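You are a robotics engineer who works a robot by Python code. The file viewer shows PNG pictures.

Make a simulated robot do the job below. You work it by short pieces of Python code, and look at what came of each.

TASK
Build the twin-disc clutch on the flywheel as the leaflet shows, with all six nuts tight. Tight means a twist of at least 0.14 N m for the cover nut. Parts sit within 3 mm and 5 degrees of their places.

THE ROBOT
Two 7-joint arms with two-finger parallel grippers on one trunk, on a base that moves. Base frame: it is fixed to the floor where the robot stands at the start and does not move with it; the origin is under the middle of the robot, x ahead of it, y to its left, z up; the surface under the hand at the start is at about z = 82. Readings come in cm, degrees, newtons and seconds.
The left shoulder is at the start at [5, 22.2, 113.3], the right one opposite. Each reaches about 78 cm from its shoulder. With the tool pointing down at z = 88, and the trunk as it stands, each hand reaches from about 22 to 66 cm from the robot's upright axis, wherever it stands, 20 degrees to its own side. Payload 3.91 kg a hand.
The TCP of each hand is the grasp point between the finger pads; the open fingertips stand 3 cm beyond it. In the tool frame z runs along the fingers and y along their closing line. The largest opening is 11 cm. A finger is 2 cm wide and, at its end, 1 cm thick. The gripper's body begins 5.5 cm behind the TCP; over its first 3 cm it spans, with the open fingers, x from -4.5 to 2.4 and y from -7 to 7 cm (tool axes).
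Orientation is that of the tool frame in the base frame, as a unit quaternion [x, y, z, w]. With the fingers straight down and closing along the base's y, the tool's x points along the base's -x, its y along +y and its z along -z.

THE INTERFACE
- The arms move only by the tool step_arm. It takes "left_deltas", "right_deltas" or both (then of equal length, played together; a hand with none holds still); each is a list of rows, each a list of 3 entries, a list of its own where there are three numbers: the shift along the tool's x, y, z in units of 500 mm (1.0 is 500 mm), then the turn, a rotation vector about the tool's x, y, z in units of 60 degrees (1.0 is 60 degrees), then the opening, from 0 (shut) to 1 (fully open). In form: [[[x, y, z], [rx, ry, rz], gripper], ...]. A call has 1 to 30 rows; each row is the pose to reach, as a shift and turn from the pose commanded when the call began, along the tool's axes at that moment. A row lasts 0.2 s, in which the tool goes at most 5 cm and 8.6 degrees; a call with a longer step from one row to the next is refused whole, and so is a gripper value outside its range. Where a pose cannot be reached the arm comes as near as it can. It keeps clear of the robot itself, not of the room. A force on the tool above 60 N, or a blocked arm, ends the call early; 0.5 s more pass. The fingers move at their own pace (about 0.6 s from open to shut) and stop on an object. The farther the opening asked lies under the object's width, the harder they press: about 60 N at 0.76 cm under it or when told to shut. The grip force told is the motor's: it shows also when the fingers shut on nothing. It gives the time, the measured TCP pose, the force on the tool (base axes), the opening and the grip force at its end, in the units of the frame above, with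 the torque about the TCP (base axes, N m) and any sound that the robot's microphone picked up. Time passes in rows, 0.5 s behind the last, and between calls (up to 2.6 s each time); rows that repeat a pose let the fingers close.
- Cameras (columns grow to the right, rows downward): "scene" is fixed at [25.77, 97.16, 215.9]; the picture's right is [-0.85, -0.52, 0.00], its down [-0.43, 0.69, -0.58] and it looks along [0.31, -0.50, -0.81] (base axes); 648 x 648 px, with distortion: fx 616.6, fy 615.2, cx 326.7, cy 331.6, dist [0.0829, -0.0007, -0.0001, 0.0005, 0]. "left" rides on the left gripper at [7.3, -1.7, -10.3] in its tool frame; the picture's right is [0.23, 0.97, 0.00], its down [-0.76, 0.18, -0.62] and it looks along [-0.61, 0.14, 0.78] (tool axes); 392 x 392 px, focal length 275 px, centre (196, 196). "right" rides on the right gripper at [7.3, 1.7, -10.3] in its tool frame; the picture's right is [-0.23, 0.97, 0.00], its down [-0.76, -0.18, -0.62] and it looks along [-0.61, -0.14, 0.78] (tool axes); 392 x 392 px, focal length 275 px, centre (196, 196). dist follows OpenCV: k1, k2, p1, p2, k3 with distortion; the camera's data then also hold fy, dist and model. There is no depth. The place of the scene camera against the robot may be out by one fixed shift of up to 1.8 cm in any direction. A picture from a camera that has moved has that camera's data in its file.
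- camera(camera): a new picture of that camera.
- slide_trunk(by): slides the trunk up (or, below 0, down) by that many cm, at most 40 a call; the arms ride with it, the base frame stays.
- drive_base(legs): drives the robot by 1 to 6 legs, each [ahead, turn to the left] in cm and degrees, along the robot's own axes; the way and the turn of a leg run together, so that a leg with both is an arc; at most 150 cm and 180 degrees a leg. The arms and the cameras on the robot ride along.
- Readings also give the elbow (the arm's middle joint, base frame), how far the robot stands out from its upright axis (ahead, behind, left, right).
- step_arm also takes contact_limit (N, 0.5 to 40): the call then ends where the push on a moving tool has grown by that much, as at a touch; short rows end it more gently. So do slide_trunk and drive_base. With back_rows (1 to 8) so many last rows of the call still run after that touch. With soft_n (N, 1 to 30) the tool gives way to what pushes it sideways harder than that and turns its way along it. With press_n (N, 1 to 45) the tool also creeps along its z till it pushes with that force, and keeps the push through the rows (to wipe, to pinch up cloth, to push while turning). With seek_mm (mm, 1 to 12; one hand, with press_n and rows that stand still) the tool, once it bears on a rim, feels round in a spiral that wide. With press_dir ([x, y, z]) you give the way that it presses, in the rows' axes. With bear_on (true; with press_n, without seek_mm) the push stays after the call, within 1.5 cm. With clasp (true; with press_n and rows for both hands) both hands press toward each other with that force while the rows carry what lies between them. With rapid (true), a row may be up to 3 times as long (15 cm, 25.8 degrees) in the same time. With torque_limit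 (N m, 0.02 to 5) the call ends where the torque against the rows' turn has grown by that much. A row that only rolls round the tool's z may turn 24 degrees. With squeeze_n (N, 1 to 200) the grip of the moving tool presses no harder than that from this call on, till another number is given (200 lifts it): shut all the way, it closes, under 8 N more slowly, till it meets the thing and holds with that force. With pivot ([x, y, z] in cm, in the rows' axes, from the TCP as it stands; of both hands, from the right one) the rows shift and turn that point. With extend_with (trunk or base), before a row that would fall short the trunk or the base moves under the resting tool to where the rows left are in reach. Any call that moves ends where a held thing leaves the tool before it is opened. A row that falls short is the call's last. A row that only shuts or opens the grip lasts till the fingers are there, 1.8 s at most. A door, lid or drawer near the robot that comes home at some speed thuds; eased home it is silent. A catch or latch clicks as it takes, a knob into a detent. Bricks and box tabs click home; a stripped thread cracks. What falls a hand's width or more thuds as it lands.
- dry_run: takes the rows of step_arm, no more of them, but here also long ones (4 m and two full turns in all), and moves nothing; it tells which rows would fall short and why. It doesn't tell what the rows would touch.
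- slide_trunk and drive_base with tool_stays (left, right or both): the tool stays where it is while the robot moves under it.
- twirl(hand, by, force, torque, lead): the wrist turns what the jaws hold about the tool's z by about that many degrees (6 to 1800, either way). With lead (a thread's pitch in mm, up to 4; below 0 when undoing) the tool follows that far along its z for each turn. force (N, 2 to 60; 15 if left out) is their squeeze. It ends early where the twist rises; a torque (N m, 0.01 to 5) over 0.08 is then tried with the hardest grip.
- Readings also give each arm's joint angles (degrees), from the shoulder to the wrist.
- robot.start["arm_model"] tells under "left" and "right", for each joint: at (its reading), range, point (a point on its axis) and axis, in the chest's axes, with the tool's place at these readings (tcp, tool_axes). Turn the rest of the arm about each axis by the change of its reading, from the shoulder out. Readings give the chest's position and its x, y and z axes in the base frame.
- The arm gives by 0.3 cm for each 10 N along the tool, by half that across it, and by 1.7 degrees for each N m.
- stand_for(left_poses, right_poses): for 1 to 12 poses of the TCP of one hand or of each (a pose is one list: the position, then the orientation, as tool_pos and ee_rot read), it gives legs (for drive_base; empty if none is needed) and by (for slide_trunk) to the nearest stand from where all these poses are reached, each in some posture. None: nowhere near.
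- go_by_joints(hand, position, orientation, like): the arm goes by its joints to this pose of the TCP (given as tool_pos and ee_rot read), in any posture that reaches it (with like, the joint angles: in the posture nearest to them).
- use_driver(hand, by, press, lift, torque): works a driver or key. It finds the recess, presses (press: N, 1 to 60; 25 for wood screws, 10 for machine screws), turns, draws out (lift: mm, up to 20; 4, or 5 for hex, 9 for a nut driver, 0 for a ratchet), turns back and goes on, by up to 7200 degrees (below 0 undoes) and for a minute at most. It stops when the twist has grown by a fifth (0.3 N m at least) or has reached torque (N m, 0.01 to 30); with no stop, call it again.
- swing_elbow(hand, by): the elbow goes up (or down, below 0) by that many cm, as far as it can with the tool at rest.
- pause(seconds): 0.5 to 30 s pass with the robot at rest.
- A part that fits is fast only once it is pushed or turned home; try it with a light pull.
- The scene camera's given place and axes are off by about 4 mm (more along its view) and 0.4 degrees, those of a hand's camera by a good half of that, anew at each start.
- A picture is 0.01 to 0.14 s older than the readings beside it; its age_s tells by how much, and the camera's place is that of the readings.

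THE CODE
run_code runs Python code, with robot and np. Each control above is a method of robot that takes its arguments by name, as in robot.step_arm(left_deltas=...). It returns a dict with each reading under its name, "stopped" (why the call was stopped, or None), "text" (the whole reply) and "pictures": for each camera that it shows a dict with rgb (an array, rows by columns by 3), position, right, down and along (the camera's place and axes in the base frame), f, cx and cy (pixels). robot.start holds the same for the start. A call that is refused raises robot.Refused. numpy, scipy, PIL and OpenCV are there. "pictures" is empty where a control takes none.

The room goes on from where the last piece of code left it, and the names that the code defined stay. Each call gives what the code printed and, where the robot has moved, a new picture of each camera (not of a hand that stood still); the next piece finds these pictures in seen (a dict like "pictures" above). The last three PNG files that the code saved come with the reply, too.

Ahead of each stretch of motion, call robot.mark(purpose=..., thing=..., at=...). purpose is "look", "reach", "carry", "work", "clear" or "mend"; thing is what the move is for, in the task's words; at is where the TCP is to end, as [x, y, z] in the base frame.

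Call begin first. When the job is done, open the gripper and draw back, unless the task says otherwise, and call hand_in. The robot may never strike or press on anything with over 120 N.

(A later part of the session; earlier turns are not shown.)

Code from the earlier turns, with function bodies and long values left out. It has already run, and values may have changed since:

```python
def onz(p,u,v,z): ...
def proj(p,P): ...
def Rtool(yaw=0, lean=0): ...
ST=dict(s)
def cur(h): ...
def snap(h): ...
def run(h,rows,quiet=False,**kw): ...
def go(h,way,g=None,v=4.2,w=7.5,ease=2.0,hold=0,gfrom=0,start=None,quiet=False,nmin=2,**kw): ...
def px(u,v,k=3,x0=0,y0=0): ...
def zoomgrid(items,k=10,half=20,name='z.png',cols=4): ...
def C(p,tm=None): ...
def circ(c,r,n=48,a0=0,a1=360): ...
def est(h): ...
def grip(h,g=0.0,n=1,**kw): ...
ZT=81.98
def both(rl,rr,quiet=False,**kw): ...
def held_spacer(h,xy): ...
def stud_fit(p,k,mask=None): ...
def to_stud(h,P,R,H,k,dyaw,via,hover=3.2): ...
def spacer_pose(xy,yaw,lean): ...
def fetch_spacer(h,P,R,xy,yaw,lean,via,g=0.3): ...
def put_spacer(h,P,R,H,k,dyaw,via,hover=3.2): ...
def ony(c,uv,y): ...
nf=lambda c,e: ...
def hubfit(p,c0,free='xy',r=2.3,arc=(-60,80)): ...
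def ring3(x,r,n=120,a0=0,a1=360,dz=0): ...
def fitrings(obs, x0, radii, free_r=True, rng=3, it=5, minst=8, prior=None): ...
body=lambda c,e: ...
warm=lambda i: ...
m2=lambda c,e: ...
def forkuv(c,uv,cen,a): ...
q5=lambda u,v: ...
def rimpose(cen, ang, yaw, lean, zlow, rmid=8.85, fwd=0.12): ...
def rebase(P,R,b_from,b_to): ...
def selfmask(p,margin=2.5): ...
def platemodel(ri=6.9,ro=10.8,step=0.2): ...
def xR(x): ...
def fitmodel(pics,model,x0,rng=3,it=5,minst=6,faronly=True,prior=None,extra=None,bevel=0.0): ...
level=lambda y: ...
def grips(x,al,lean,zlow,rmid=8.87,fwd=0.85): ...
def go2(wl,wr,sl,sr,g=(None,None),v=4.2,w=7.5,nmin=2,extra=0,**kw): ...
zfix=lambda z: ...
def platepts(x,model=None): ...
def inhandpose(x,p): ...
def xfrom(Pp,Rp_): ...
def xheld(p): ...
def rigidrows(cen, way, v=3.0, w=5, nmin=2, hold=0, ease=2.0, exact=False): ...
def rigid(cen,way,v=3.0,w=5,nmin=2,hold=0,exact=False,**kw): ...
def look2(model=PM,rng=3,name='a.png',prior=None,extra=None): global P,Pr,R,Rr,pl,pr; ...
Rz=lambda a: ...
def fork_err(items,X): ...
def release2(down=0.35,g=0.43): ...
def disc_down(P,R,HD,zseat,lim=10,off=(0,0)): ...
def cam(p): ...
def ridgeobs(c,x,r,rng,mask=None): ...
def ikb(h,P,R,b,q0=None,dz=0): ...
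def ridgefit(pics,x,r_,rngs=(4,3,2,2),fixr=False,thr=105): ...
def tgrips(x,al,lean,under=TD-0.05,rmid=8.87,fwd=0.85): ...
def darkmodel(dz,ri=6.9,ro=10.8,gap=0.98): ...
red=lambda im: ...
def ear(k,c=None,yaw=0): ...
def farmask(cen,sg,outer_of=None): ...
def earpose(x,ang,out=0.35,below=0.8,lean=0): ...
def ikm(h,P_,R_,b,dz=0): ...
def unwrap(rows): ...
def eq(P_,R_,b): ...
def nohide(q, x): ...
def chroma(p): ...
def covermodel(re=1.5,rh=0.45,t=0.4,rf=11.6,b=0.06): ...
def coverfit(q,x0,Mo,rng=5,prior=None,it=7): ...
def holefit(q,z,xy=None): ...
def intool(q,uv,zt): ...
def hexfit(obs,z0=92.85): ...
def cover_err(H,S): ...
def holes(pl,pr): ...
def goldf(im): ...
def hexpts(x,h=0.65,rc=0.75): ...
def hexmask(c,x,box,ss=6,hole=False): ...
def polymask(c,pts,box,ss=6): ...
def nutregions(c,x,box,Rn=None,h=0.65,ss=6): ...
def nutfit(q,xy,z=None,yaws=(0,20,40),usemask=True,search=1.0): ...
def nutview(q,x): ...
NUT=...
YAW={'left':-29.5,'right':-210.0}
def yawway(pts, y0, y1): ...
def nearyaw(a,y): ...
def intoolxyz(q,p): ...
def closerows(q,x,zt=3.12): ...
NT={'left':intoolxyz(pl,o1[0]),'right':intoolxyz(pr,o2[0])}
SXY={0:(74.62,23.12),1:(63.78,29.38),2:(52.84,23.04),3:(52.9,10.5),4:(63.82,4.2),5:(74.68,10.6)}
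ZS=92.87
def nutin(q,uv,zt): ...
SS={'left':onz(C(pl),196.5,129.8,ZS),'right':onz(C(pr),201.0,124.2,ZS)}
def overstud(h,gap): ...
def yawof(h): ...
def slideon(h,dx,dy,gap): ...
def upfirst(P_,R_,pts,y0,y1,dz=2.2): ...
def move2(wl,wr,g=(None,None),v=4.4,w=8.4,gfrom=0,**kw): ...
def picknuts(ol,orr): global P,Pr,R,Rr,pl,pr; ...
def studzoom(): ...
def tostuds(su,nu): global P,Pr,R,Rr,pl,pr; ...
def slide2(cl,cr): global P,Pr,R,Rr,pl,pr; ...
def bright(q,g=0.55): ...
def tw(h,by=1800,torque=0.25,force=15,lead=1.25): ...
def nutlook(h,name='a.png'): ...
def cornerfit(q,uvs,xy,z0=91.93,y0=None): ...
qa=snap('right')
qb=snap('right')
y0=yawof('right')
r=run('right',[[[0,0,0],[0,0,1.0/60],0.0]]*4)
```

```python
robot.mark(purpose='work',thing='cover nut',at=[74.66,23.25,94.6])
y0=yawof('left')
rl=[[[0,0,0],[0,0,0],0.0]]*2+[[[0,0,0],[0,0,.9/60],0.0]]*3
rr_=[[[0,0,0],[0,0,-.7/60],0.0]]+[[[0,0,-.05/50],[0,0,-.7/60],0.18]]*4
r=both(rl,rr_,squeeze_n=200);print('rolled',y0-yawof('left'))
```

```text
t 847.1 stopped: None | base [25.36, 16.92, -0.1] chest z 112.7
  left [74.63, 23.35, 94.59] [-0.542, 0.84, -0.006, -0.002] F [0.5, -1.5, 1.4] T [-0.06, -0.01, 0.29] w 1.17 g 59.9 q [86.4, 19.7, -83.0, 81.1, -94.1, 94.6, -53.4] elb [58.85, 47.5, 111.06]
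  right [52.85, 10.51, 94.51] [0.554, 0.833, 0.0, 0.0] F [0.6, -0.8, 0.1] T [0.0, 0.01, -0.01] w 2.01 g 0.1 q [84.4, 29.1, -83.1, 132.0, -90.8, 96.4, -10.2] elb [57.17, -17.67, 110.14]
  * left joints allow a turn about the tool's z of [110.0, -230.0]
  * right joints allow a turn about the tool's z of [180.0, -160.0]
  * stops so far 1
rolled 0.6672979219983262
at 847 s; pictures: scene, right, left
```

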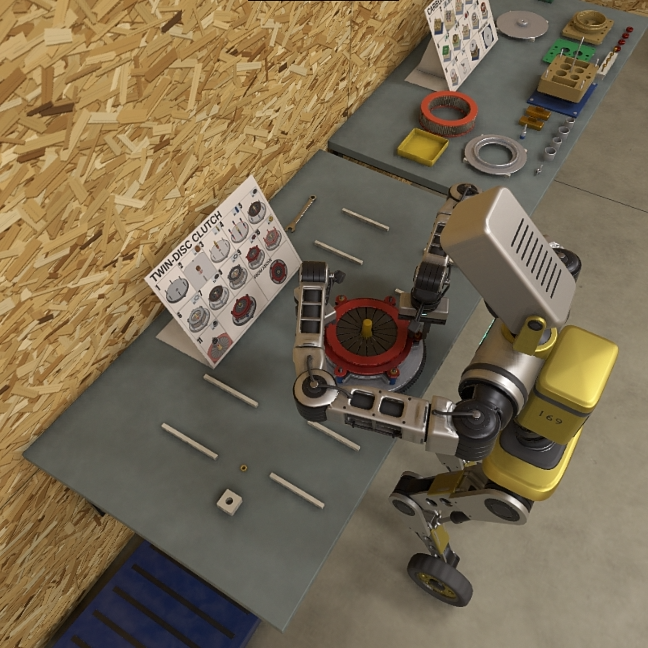

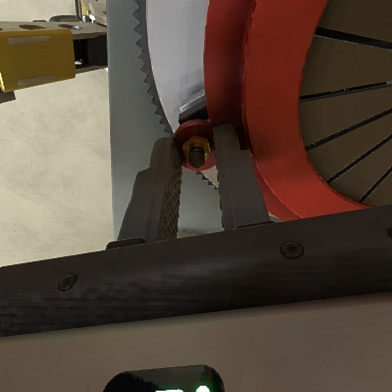

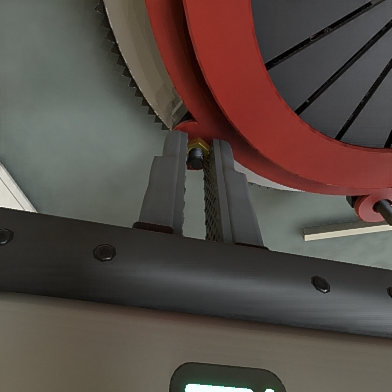

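```python
robot.mark(purpose='reach',thing='cover nuts',at=[71.9,58.5,85.2])
r=run('left',[[[0,0,0],[0,0,-.6/60],0.18]],quiet=True);print(r['left_width'])
P,R,pl=est('left');Pr,Rr,pr=est('right');YAW.update(left=yawof('left'),right=yawof('right'));print(YAW)
wl=upfirst(P,R,[[74.4,26.5,98.6],[73.3,40,98],[72.1,55.5,92.5],[*NUT['l2'][:2],88]],YAW['left'],159.3)
wr=upfirst(Pr,Rr,[[55.5,8.8,98.7],[72,1,98.4],[81.8,-2.4,92.5],[*NUT['s2'][:2],88]],YAW['right'],-49)
r=move2(wl,wr,g=(.26,.26),gfrom=.35);YAW.update(left=159.3,right=-49)
P,R,pl=est('left');Pr,Rr,pr=est('right')
ol=nutfit(pl,NUT['l2']);orr=nutfit(pr,NUT['s2']);print(ol,orr,P,Pr)
zoomgrid([nutview(pl,ol[0]),nutview(pr,orr[0])],k=10,half=22,name='a.png')
```

```text
1.95
{'left': np.float64(65.66045971627936), 'right': np.float64(-67.25305824347382)}
rows 13 13
t 850.9 stopped: None | base [25.36, 16.92, -0.1] chest z 112.7
  left [71.7, 58.64, 88.07] [0.984, -0.179, -0.003, -0.001] F [0.5, -1.1, -1.1] T [0.0, 0.01, 0.02] w 2.87 g 0.0 q [75.2, 65.5, -80.0, 84.0, -95.8, 86.1, -2.4] elb [43.78, 65.59, 109.51]
  right [83.33, -2.78, 88.05] [0.414, 0.91, -0.004, 0.0] F [0.1, 0.7, -0.3] T [-0.02, 0.02, 0.03] w 2.87 g 0.0 q [80.6, 25.3, -82.7, 56.9, -99.1, 88.4, -99.8] elb [57.79, -15.96, 108.47]
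  * left joints allow a turn about the tool's z of [170.0, -170.0]
  * right joints allow a turn about the tool's z of [270.0, -70.0]
  * stops so far 1
(array([71.795, 58.776, 81.98 , 39.767]), 17.0, 11.3) (array([83.278, -2.894, 81.98 , 10.604]), 16.8, 8.5) [71.74254976 58.69449224 88.13509803] [83.33240758 -2.81687805 88.04302322]
at 851 s; pictures: scene, right, left, a.png
```

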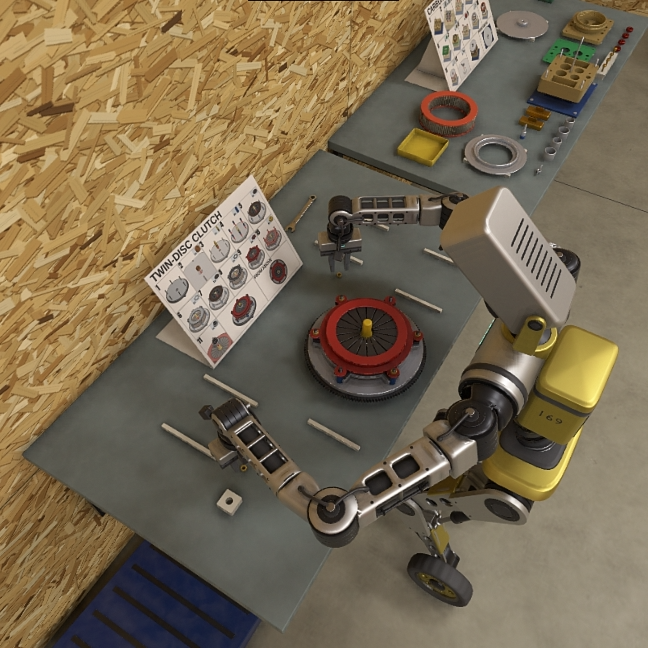

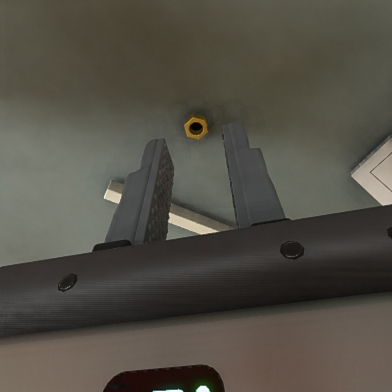

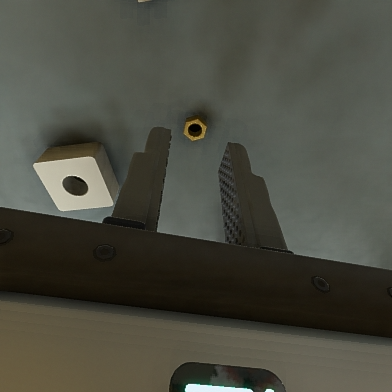

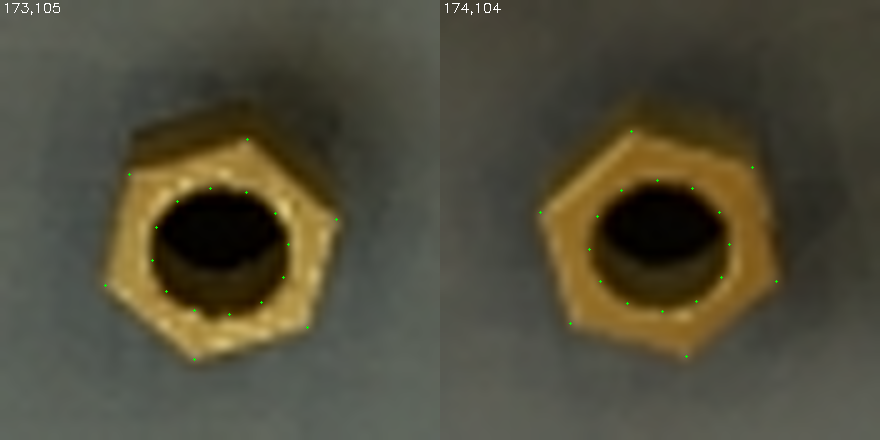

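```python
ZN=ZT+3.18
def closerows(q,x,zt=3.2):
    d=intoolxyz(q,x);s_=(np.r_[d[0],d[1],d[2]-zt]/50).tolist()
    return [[s_,[0,0,0],0.2],[s_,[0,0,0],0.0],[s_,[0,0,0],0.0]]
picknuts(ol,orr)
```

```text
[ 0.062 -0.147  3.103] [0.014 0.019 3.3  ]
t 854.5 stopped: None | base [25.36, 16.92, -0.1] chest z 112.42
  left [71.91, 58.58, 85.24] [0.985, -0.175, 0.004, -0.001] F [-0.4, -0.7, -0.4] T [0.02, 0.03, 0.02] w 1.24 g 19.6 q [74.7, 65.0, -84.3, 82.8, -95.5, 80.7, -2.4] elb [43.96, 65.39, 108.6]
  right [83.24, -2.98, 85.03] [0.418, 0.908, 0.002, 0.0] F [0.3, 0.8, -0.1] T [-0.02, -0.02, 0.0] w 1.25 g 20.8 q [77.9, 25.2, -83.1, 55.9, -99.7, 85.0, -100.1] elb [57.59, -15.77, 106.92]
  * left joints allow a turn about the tool's z of [170.0, -170.0]
  * right joints allow a turn about the tool's z of [270.0, -70.0]
  * stops so far 1
{'left': array([0.23091413, 0.10322533, 3.25095336]), 'right': array([-0.02882403,  0.00310815,  3.07281915])}
at 855 s; pictures: scene, right, left, a.png
```

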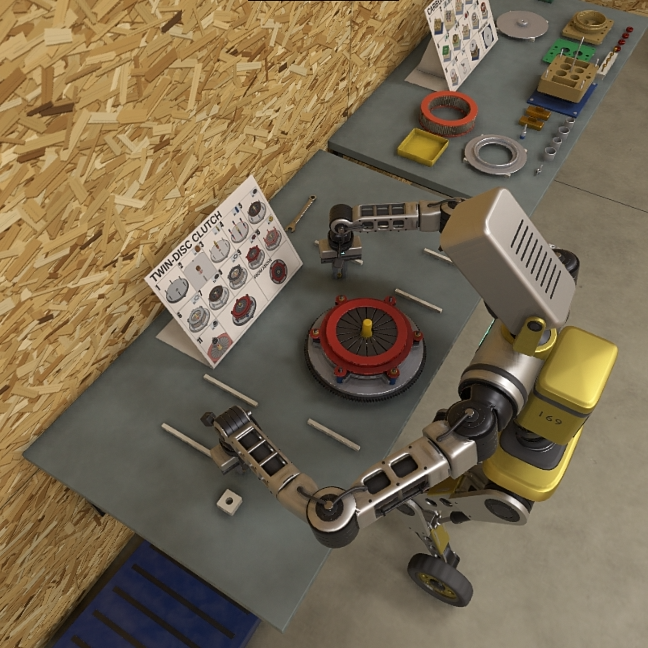

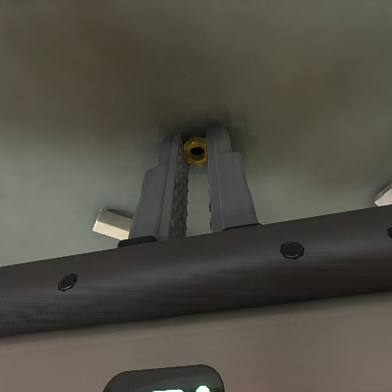

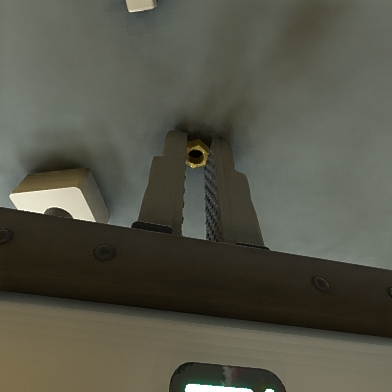

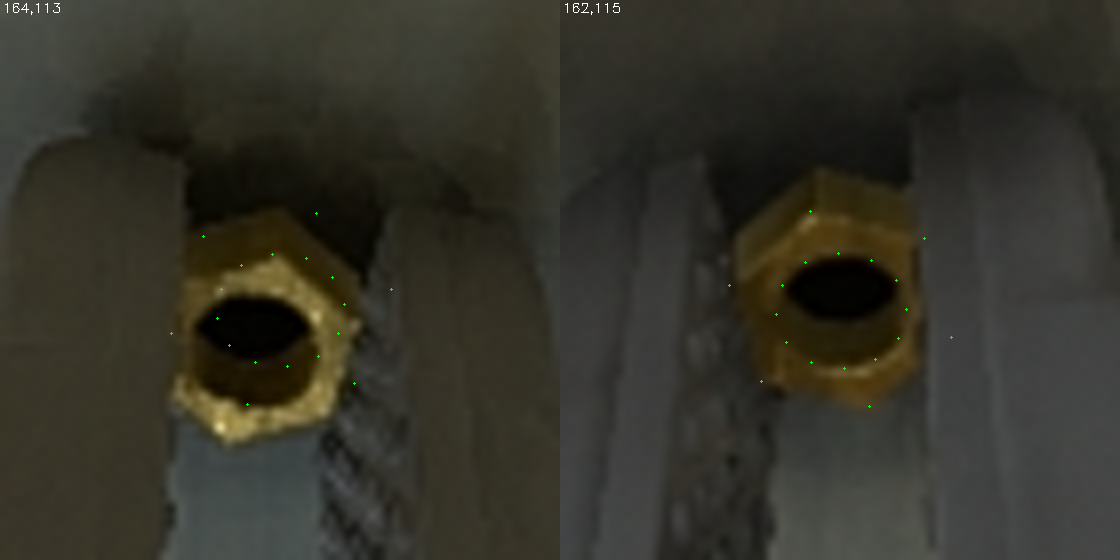

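```python
NT['left']=np.array([0,0,3.22]);NT['right']=np.array([0,0,3.12])
robot.mark(purpose='carry',thing='cover nuts',at=[63.8,29.4,96.0])
zh=ZS+3.17+2.6
wl=upfirst(P,R,[[71,55,93],[66.5,39,98.7],[*SXY[1],zh]],YAW['left'],258,dz=2.5)
wr=upfirst(Pr,Rr,[[81,-2.2,93.5],[72,1,98.7],[*SXY[4],zh]],YAW['right'],36,dz=2.5)
r=move2(wl,wr);YAW.update(left=258,right=36)
P,R,pl=est('left');Pr,Rr,pr=est('right');KS={'left':1,'right':4};studzoom()
```

```text
rows 14 14
t 857.7 stopped: None | base [25.36, 16.92, -0.1] chest z 112.65
  left [63.88, 29.47, 98.73] [0.776, 0.63, 0.0, -0.002] F [0.4, -0.6, 0.4] T [0.03, -0.02, 0.01] w 1.24 g 19.8 q [89.1, 38.2, -78.6, 113.4, -86.2, 100.4, 153.5] elb [54.67, 56.23, 112.36]
  right [63.73, 4.1, 98.45] [-0.309, 0.951, -0.001, 0.003] F [0.0, -0.6, 0.3] T [0.0, 0.01, 0.01] w 1.25 g 21.5 q [88.4, 39.9, -78.2, 114.6, -86.9, 100.3, -141.0] elb [54.36, -22.55, 112.31]
  * left joints allow a turn about the tool's z of [320.0, -20.0]
  * right joints allow a turn about the tool's z of [310.0, -30.0]
  * stops so far 1
at 858 s; pictures: scene, right, left, a.png
```

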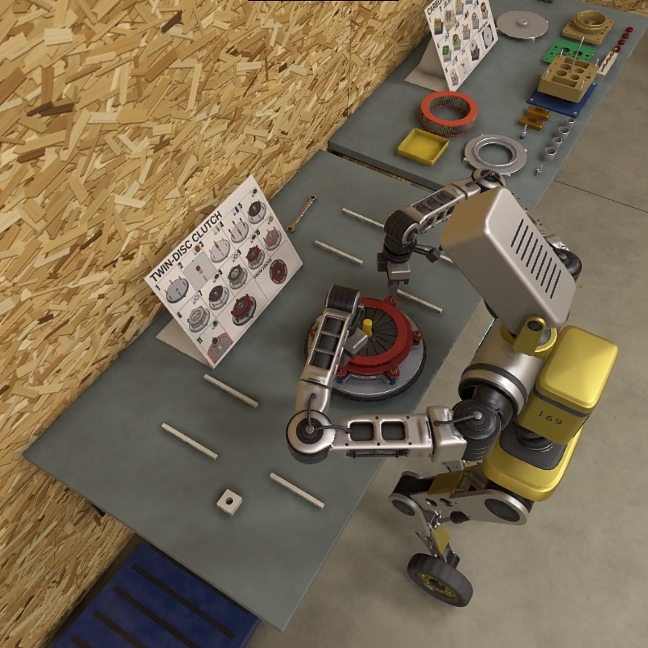

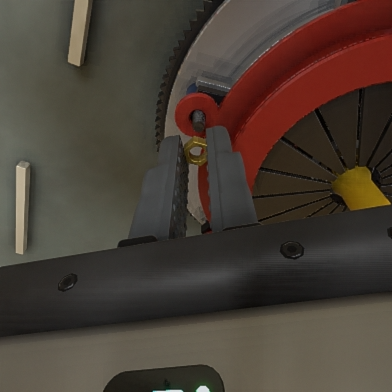

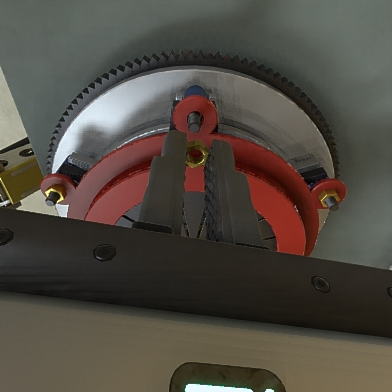

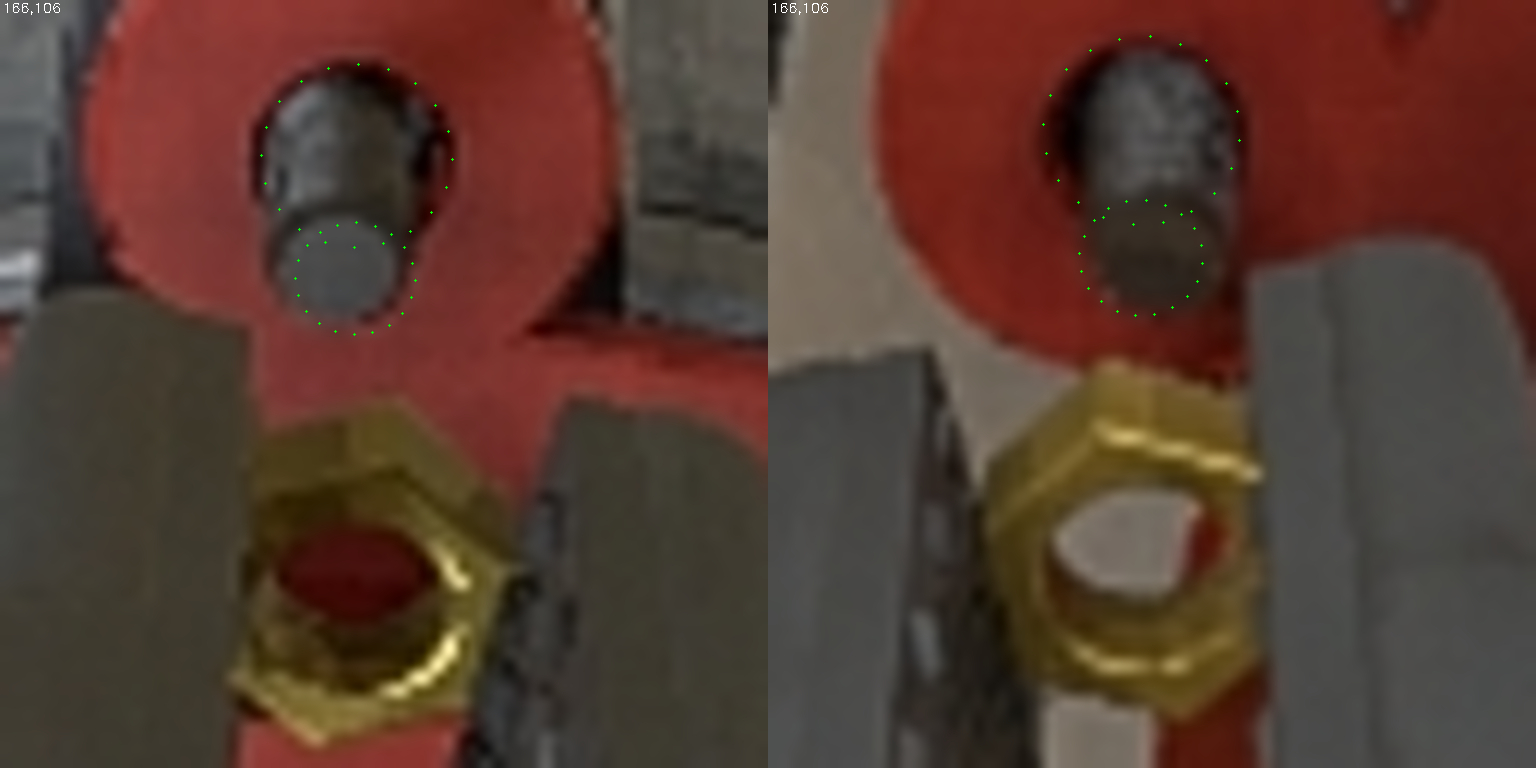

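```python
tostuds({'left':(340,269),'right':(1158-768,264)},{'left':(357,571),'right':(1141-768,541)})
```

```text
{'left': array([-0.05412821, -0.00928571,  3.22      ]), 'right': array([-5.71410406e-02, -2.91169341e-03,  3.12000000e+00])} {'left': array([63.70270519, 29.43311735, 92.87      ]), 'right': array([63.81460155,  4.29305501, 92.87      ])}
t 859.4 stopped: None | base [25.36, 16.92, -0.1] chest z 112.65
  left [63.52, 29.51, 96.21] [0.777, 0.63, -0.002, 0.002] F [0.0, -0.5, 0.8] T [-0.02, 0.01, 0.0] w 1.24 g 19.0 q [86.1, 39.2, -80.2, 114.8, -89.6, 97.6, 153.3] elb [54.27, 56.84, 111.23]
  right [63.86, 4.13, 96.42] [-0.308, 0.951, 0.003, 0.0] F [-0.6, 0.2, -0.1] T [-0.02, 0.01, -0.01] w 1.25 g 21.4 q [85.9, 40.2, -79.6, 114.8, -89.3, 98.1, -141.4] elb [54.41, -22.75, 111.28]
  * left joints allow a turn about the tool's z of [320.0, -20.0]
  * right joints allow a turn about the tool's z of [310.0, -30.0]
  * stops so far 1
left [0.089 0.149 0.174]
right [0.103 0.154 0.374]
at 859 s; pictures: scene, right, left, a.png
```

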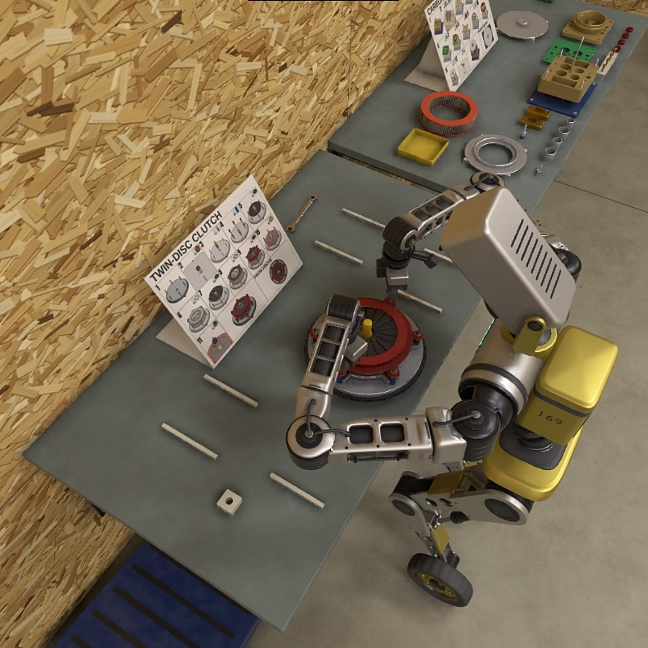

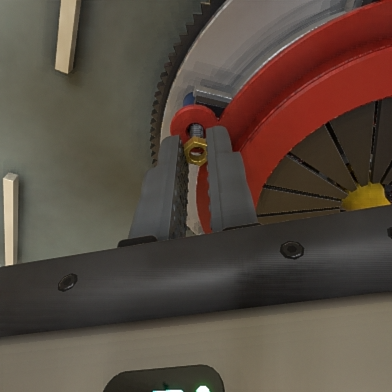

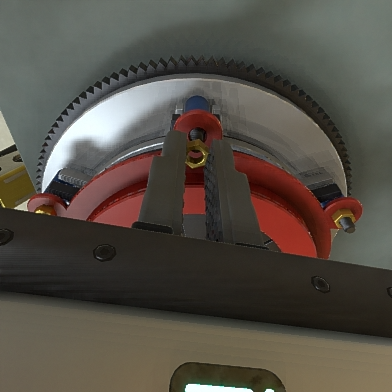

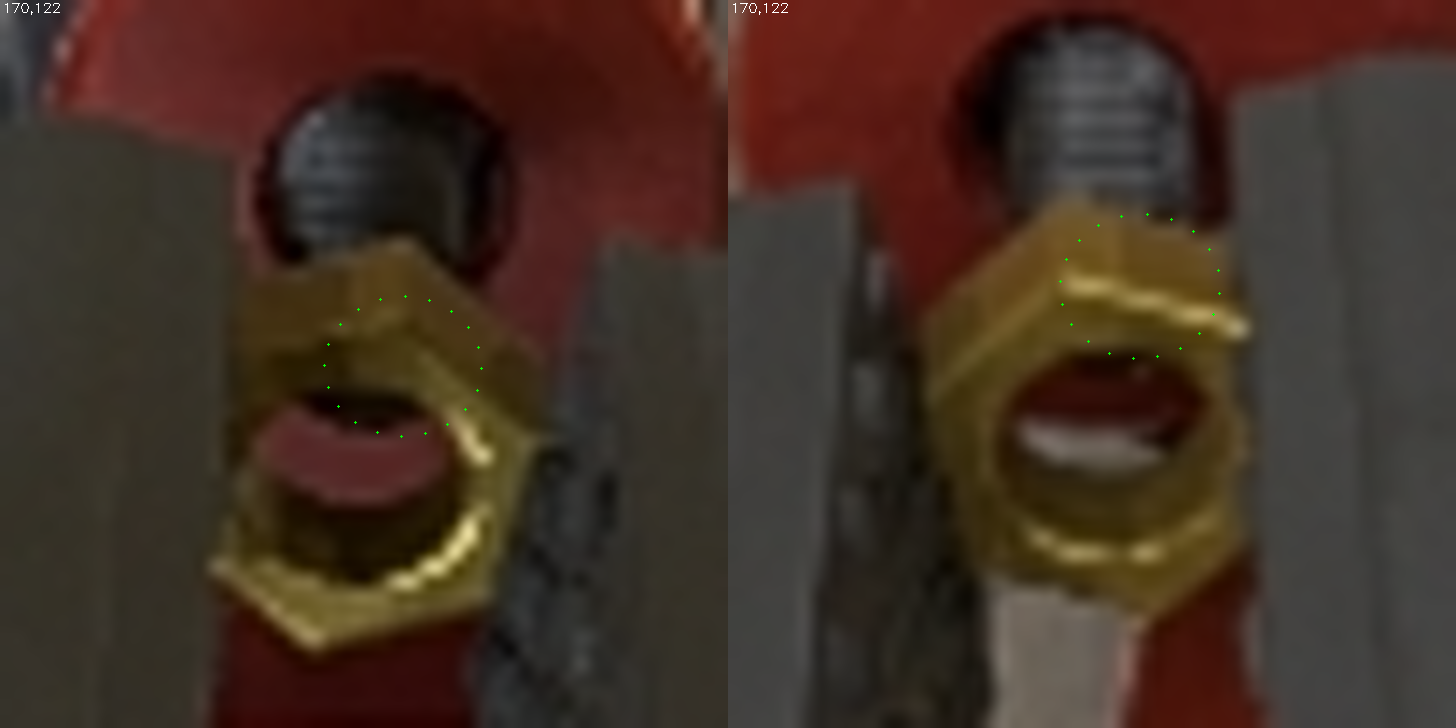

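```python
robot.mark(purpose='work',thing='cover nuts',at=[63.75,29.4,94.6])
def slide2(cl,cr,lim=4.5):
    rows=[]
    for dx,dy,dz in(cl,cr):
        zs=np.r_[0.02,np.linspace(0.1,dz,9),dz+.12,dz+.24,dz+.36];rows.append([[[dx/50,dy/50,z/50],[0,0,0],0.0] for z in zs])
    r=both(*rows,contact_limit=lim)
    global P,R,pl,Pr,Rr,pr
    P,R,pl=est('left');Pr,Rr,pr=est('right')
    for q in(pl,pr): h=q['h'];print(h,(intoolxyz(q,SS[h])-NT[h]).round(3))
    zoomgrid([(bright(q,.7),196,150) for q in(pl,pr)],k=14,half=26,name='a.png')
slide2((.10,.03,1.14),(.08,.01,1.32))
```

```text
t 862.3 stopped: stopped in row 12 (left hand): the force on the tool changed by as much as was asked; the commanded pose now lies on the row's line, as far along as the tool got | base [25.36, 16.92, -0.1] chest z 112.65
  left [63.79, 29.56, 95.11] [0.777, 0.63, -0.002, 0.0] F [-2.2, 2.2, 0.5] T [0.06, 0.06, -0.02] w 1.24 g 19.4 q [84.9, 39.2, -81.0, 114.6, -90.9, 96.8, 152.9] elb [54.34, 56.57, 110.8]
  right [63.56, 4.3, 95.24] [-0.308, 0.951, 0.002, 0.0] F [1.4, -0.8, 0.6] T [-0.02, -0.02, -0.01] w 1.25 g 21.6 q [84.5, 40.4, -80.5, 115.2, -91.1, 96.9, -141.4] elb [54.3, -22.74, 110.78]
  * left joints allow a turn about the tool's z of [320.0, -20.0]
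  * right joints allow a turn about the tool's z of [310.0, -30.0]
  * stops so far 1
  * stopped in row 12 (left hand) the force on the tool changed by as much as was asked; the commanded pose now lies on the row's line, as far along as the tool got
left [-0.056 -0.018 -0.966]
right [-0.044 -0.079 -0.832]
at 862 s; pictures: scene, right, left, a.png
```

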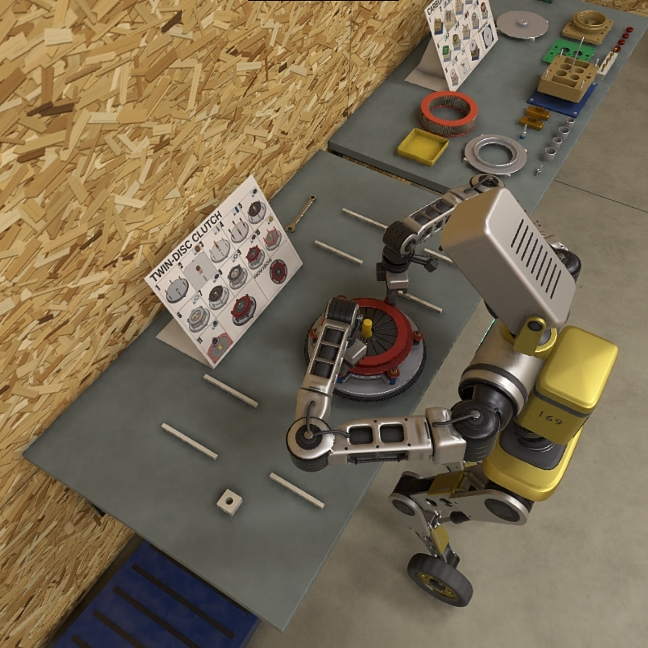

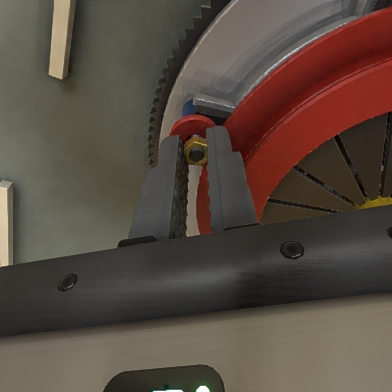

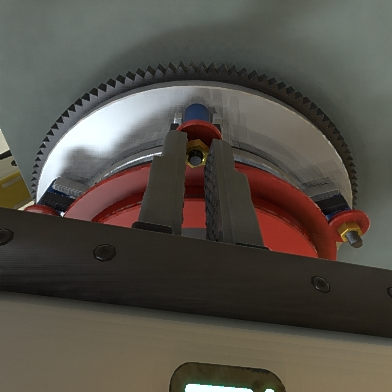

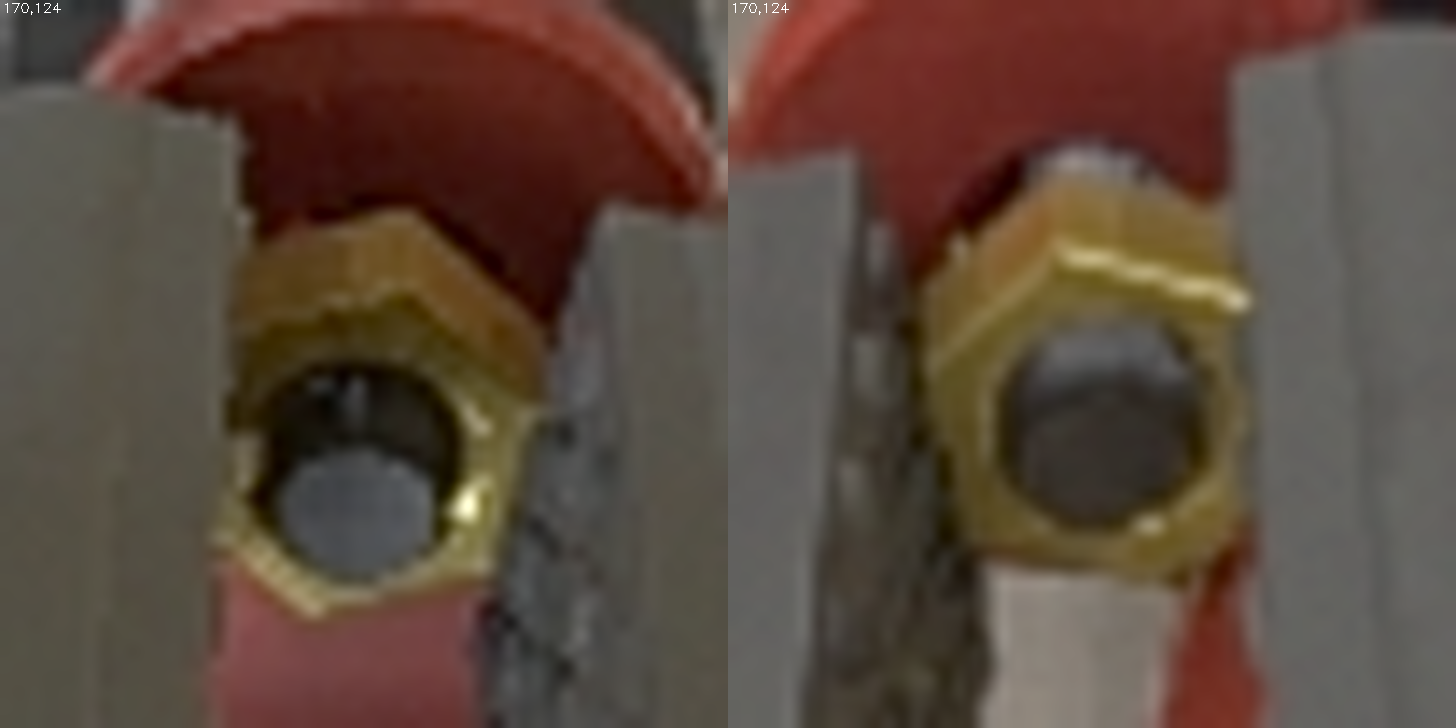

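```python
def rollrows(ang,dz0=0,lead=.115,g=0.0,step=20,dxy=(0,0)):
    n=int(np.ceil(abs(ang)/step))+1;i=np.arange(n)+.5;sp=np.minimum(1,np.minimum(i,n-i)/1.0);a=np.cumsum(sp)/sp.sum()*ang
    return [[[dxy[0]/50,dxy[1]/50,(dz0*min(1,(j+1)/3)+lead*x/360)/50],[0,0,x/60],g] for j,x in enumerate(a)]
def nutpics(name='a.png'):
    global P,R,pl,Pr,Rr,pr
    P,R,pl=est('left');Pr,Rr,pr=est('right');print(P.round(2),Pr.round(2));zoomgrid([(bright(q,.7),196,152) for q in(pl,pr)],k=12,half=30,name=name)
dl=R.inv().apply([-.03,.03,0])
r=both(rollrows(300,0.02,dxy=dl[:2]),rollrows(300,0.17),torque_limit=0.12);nutpics()
```

```text
t 866.0 stopped: None | base [25.36, 16.92, -0.1] chest z 112.74
  left [63.71, 29.46, 94.94] [0.362, 0.932, -0.004, -0.001] F [-4.1, -1.5, 0.2] T [-0.11, 0.14, 0.03] w 1.24 g 19.9 q [84.5, 39.5, -81.1, 114.8, -91.2, 96.3, -147.6] elb [54.24, 57.08, 110.76]
  right [63.8, 4.11, 94.91] [0.742, -0.671, 0.0, -0.002] F [2.6, 0.2, 1.9] T [-0.01, -0.14, 0.01] w 1.25 g 21.6 q [81.5, 40.0, -77.8, 115.3, -93.2, 98.7, 158.7] elb [54.36, -22.61, 109.68]
  * left joints allow a turn about the tool's z of [20.0, -320.0]
  * right joints allow a turn about the tool's z of [10.0, -330.0]
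  * stops so far 1
[63.73 29.51 94.95] [63.75  4.22 94.9 ]
at 866 s; pictures: scene, right, left, a.png
```

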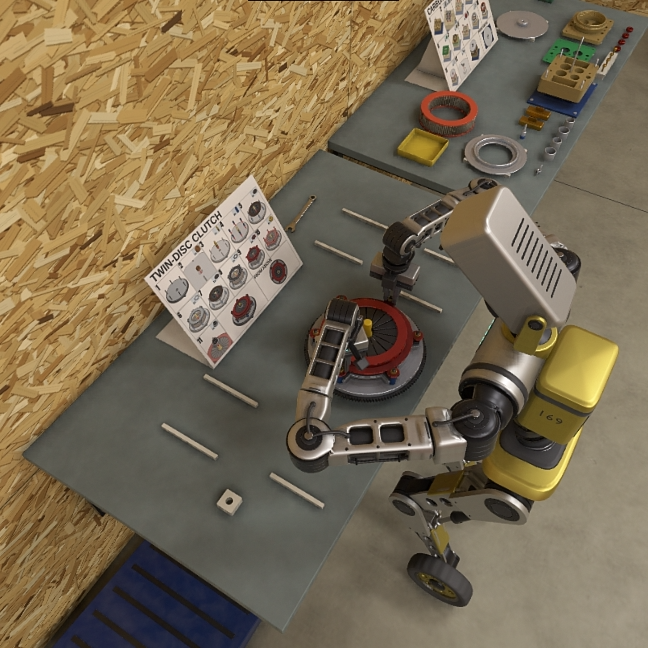

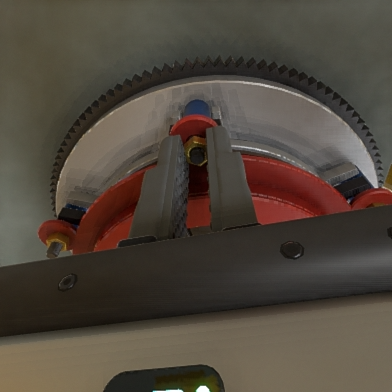

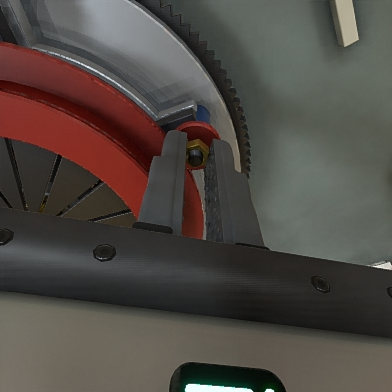

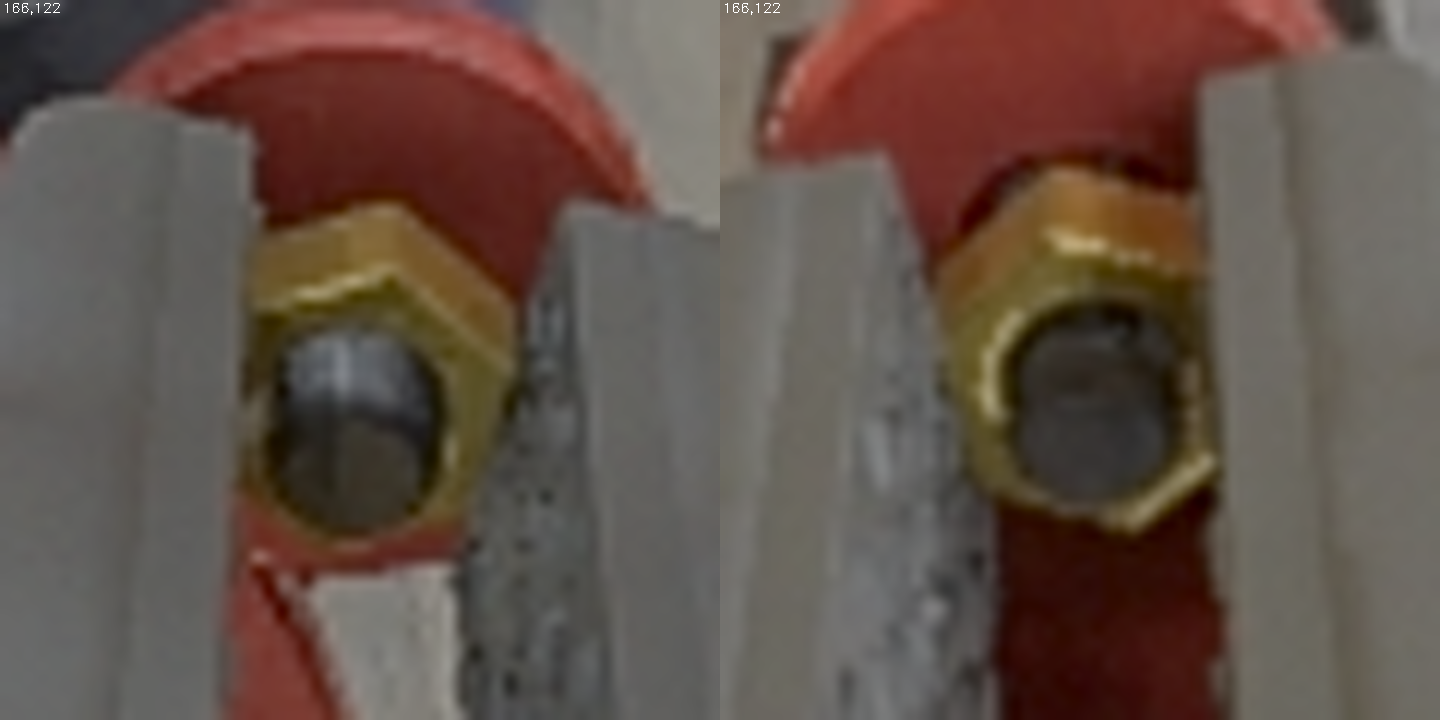

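```python
def backrows(h,ang=300,g=0.18,up=0.0):
    F=np.array(ST[h+'_wrist_force']);d=cur(h)[1].inv().apply(np.r_[F[:2]*.013,up+max(0,F[2]-1)*.02]);s_=(d/50).tolist()
    rows=[[[0,0,0],[0,0,0],g]]+[[s_,r_[1],g] for r_ in rollrows(-ang,step=23.5)]
    return rows+[[s_,rows[-1][1],g],[s_,rows[-1][1],0.0],[s_,rows[-1][1],0.0]]
def stroke2(ang=300,lead=.11,step=20):
    r=both(backrows('left',ang),backrows('right',ang),quiet=True,squeeze_n=20,torque_limit=0.2)
    print('back',r['stopped'],r['left_width'],r['right_width'],r['left_wrist_force'],r['right_wrist_force'],r['left_joint angles'][6],r['right_joint angles'][6])
    if r['stopped']: return r
    r=both(rollrows(ang,lead=lead,step=step),rollrows(ang,lead=lead,step=step),torque_limit=0.1);return r
r=stroke2();nutpics()
```

```text
back None 1.24 1.26 [-0.5, 0.7, 0.2] [1.0, -2.3, 0.7] 152.6 -141.7
t 874.6 stopped: None | base [25.36, 16.92, -0.1] chest z 113.27
  left [63.58, 29.58, 94.89] [0.361, 0.933, -0.002, -0.001] F [-2.6, 1.9, 0.1] T [-0.03, 0.09, 0.0] w 1.24 g 19.8 q [83.1, 39.4, -80.7, 114.9, -92.4, 96.6, -147.4] elb [54.53, 56.55, 110.34]
  right [63.81, 4.14, 94.88] [0.741, -0.671, 0.003, 0.0] F [4.5, -3.0, 2.4] T [-0.04, -0.12, 0.02] w 1.26 g 19.5 q [80.1, 39.9, -77.4, 115.3, -94.5, 98.9, 158.7] elb [53.96, -22.3, 109.18]
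  * left joints allow a turn about the tool's z of [20.0, -320.0]
  * right joints allow a turn about the tool's z of [10.0, -330.0]
  * stops so far 1
[63.67 29.57 94.86] [63.78  4.23 94.81]
at 875 s; pictures: scene, a.png
```

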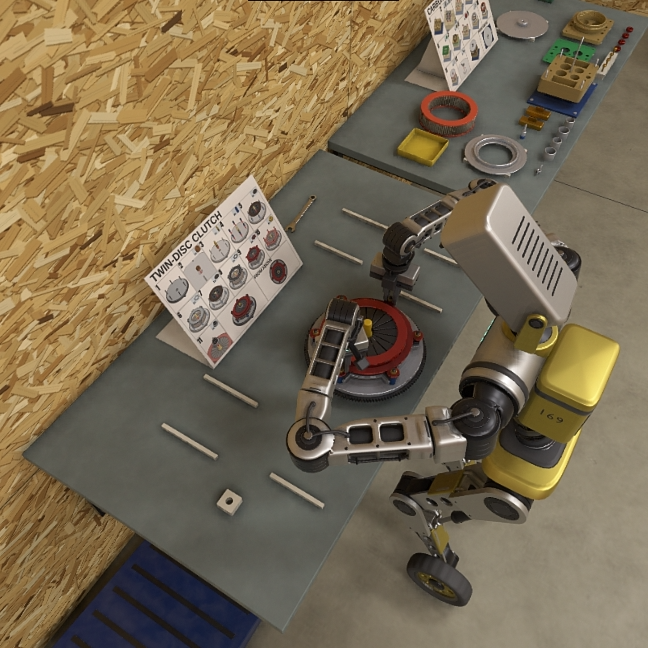

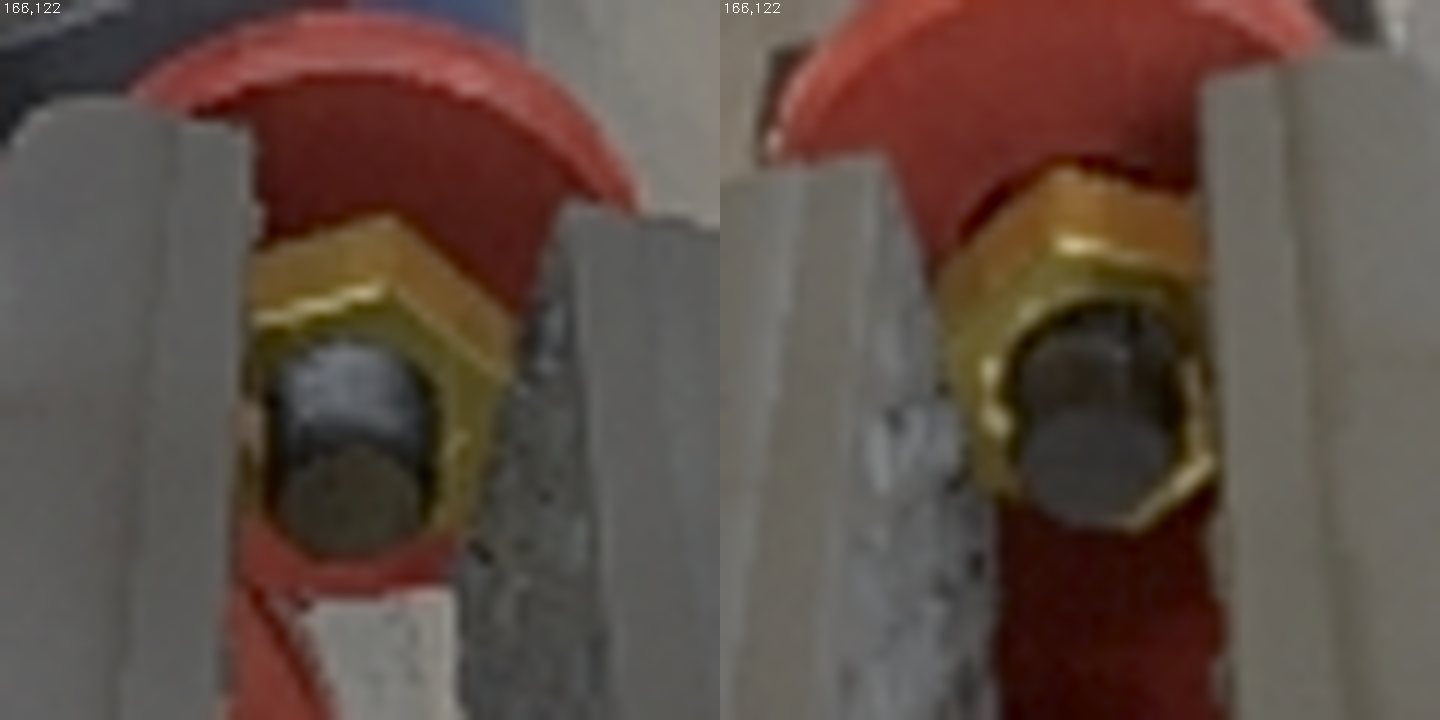

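```python
def backrows(h,ang=300,g=0.18,up=0.0,gain=.007):
    F=np.array(ST[h+'_wrist_force']);d=cur(h)[1].inv().apply(np.r_[F[:2]*gain,up+max(0,F[2]-1)*.02]);s_=(d/50).tolist()
    rows=[[[0,0,0],[0,0,0],g]]+[[s_,r_[1],g] for r_ in rollrows(-ang,step=23.5)]
    return rows+[[s_,rows[-1][1],g],[s_,rows[-1][1],0.0],[s_,rows[-1][1],0.0]]
for i in range(2):
    r=stroke2(lead=.10)
    if r['stopped']: break
nutpics()
```

```text
back None 1.24 1.26 [-0.2, 0.6, 0.0] [0.7, 0.1, -0.3] 152.4 -141.8
t 883.5 stopped: None | base [25.36, 16.92, -0.1] chest z 113.19
  left [63.64, 29.47, 94.72] [0.36, 0.933, -0.006, -0.001] F [-1.5, -3.2, 0.5] T [-0.1, 0.04, -0.03] w 1.24 g 19.0 q [82.4, 39.6, -79.9, 115.0, -92.7, 96.6, -147.6] elb [54.32, 56.97, 110.31]
  right [63.84, 4.21, 94.72] [0.742, -0.671, 0.0, -0.001] F [3.0, 0.4, -0.5] T [-0.04, -0.17, -0.01] w 1.26 g 19.1 q [79.3, 39.9, -76.5, 115.3, -94.7, 99.3, 158.4] elb [53.9, -22.52, 108.9]
  * left joints allow a turn about the tool's z of [20.0, -320.0]
  * right joints allow a turn about the tool's z of [10.0, -330.0]
  * stops so far 1
back None 1.24 1.26 [-0.3, -0.2, 0.7] [-0.6, -0.1, 0.2] 152.4 -141.7
t 891.9 stopped: None | base [25.36, 16.92, -0.1] chest z 113.3
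  left [63.56, 29.49, 94.72] [0.358, 0.934, -0.002, -0.001] F [0.5, 1.4, 0.9] T [-0.02, 0.04, 0.0] w 1.24 g 18.8 q [82.4, 39.3, -80.5, 115.0, -93.1, 96.5, -147.0] elb [54.48, 56.73, 110.6]
  right [63.84, 4.12, 94.62] [0.742, -0.671, 0.001, -0.002] F [3.7, -0.5, 0.2] T [-0.03, -0.03, 0.0] w 1.26 g 19.7 q [79.4, 40.0, -77.2, 115.4, -95.0, 98.7, 158.4] elb [53.83, -22.8, 109.33]
  * left joints allow a turn about the tool's z of [20.0, -320.0]
  * right joints allow a turn about the tool's z of [10.0, -330.0]
  * stops so far 1
[63.65 29.47 94.72] [63.85  4.18 94.63]
at 892 s; pictures: scene, a.png
```

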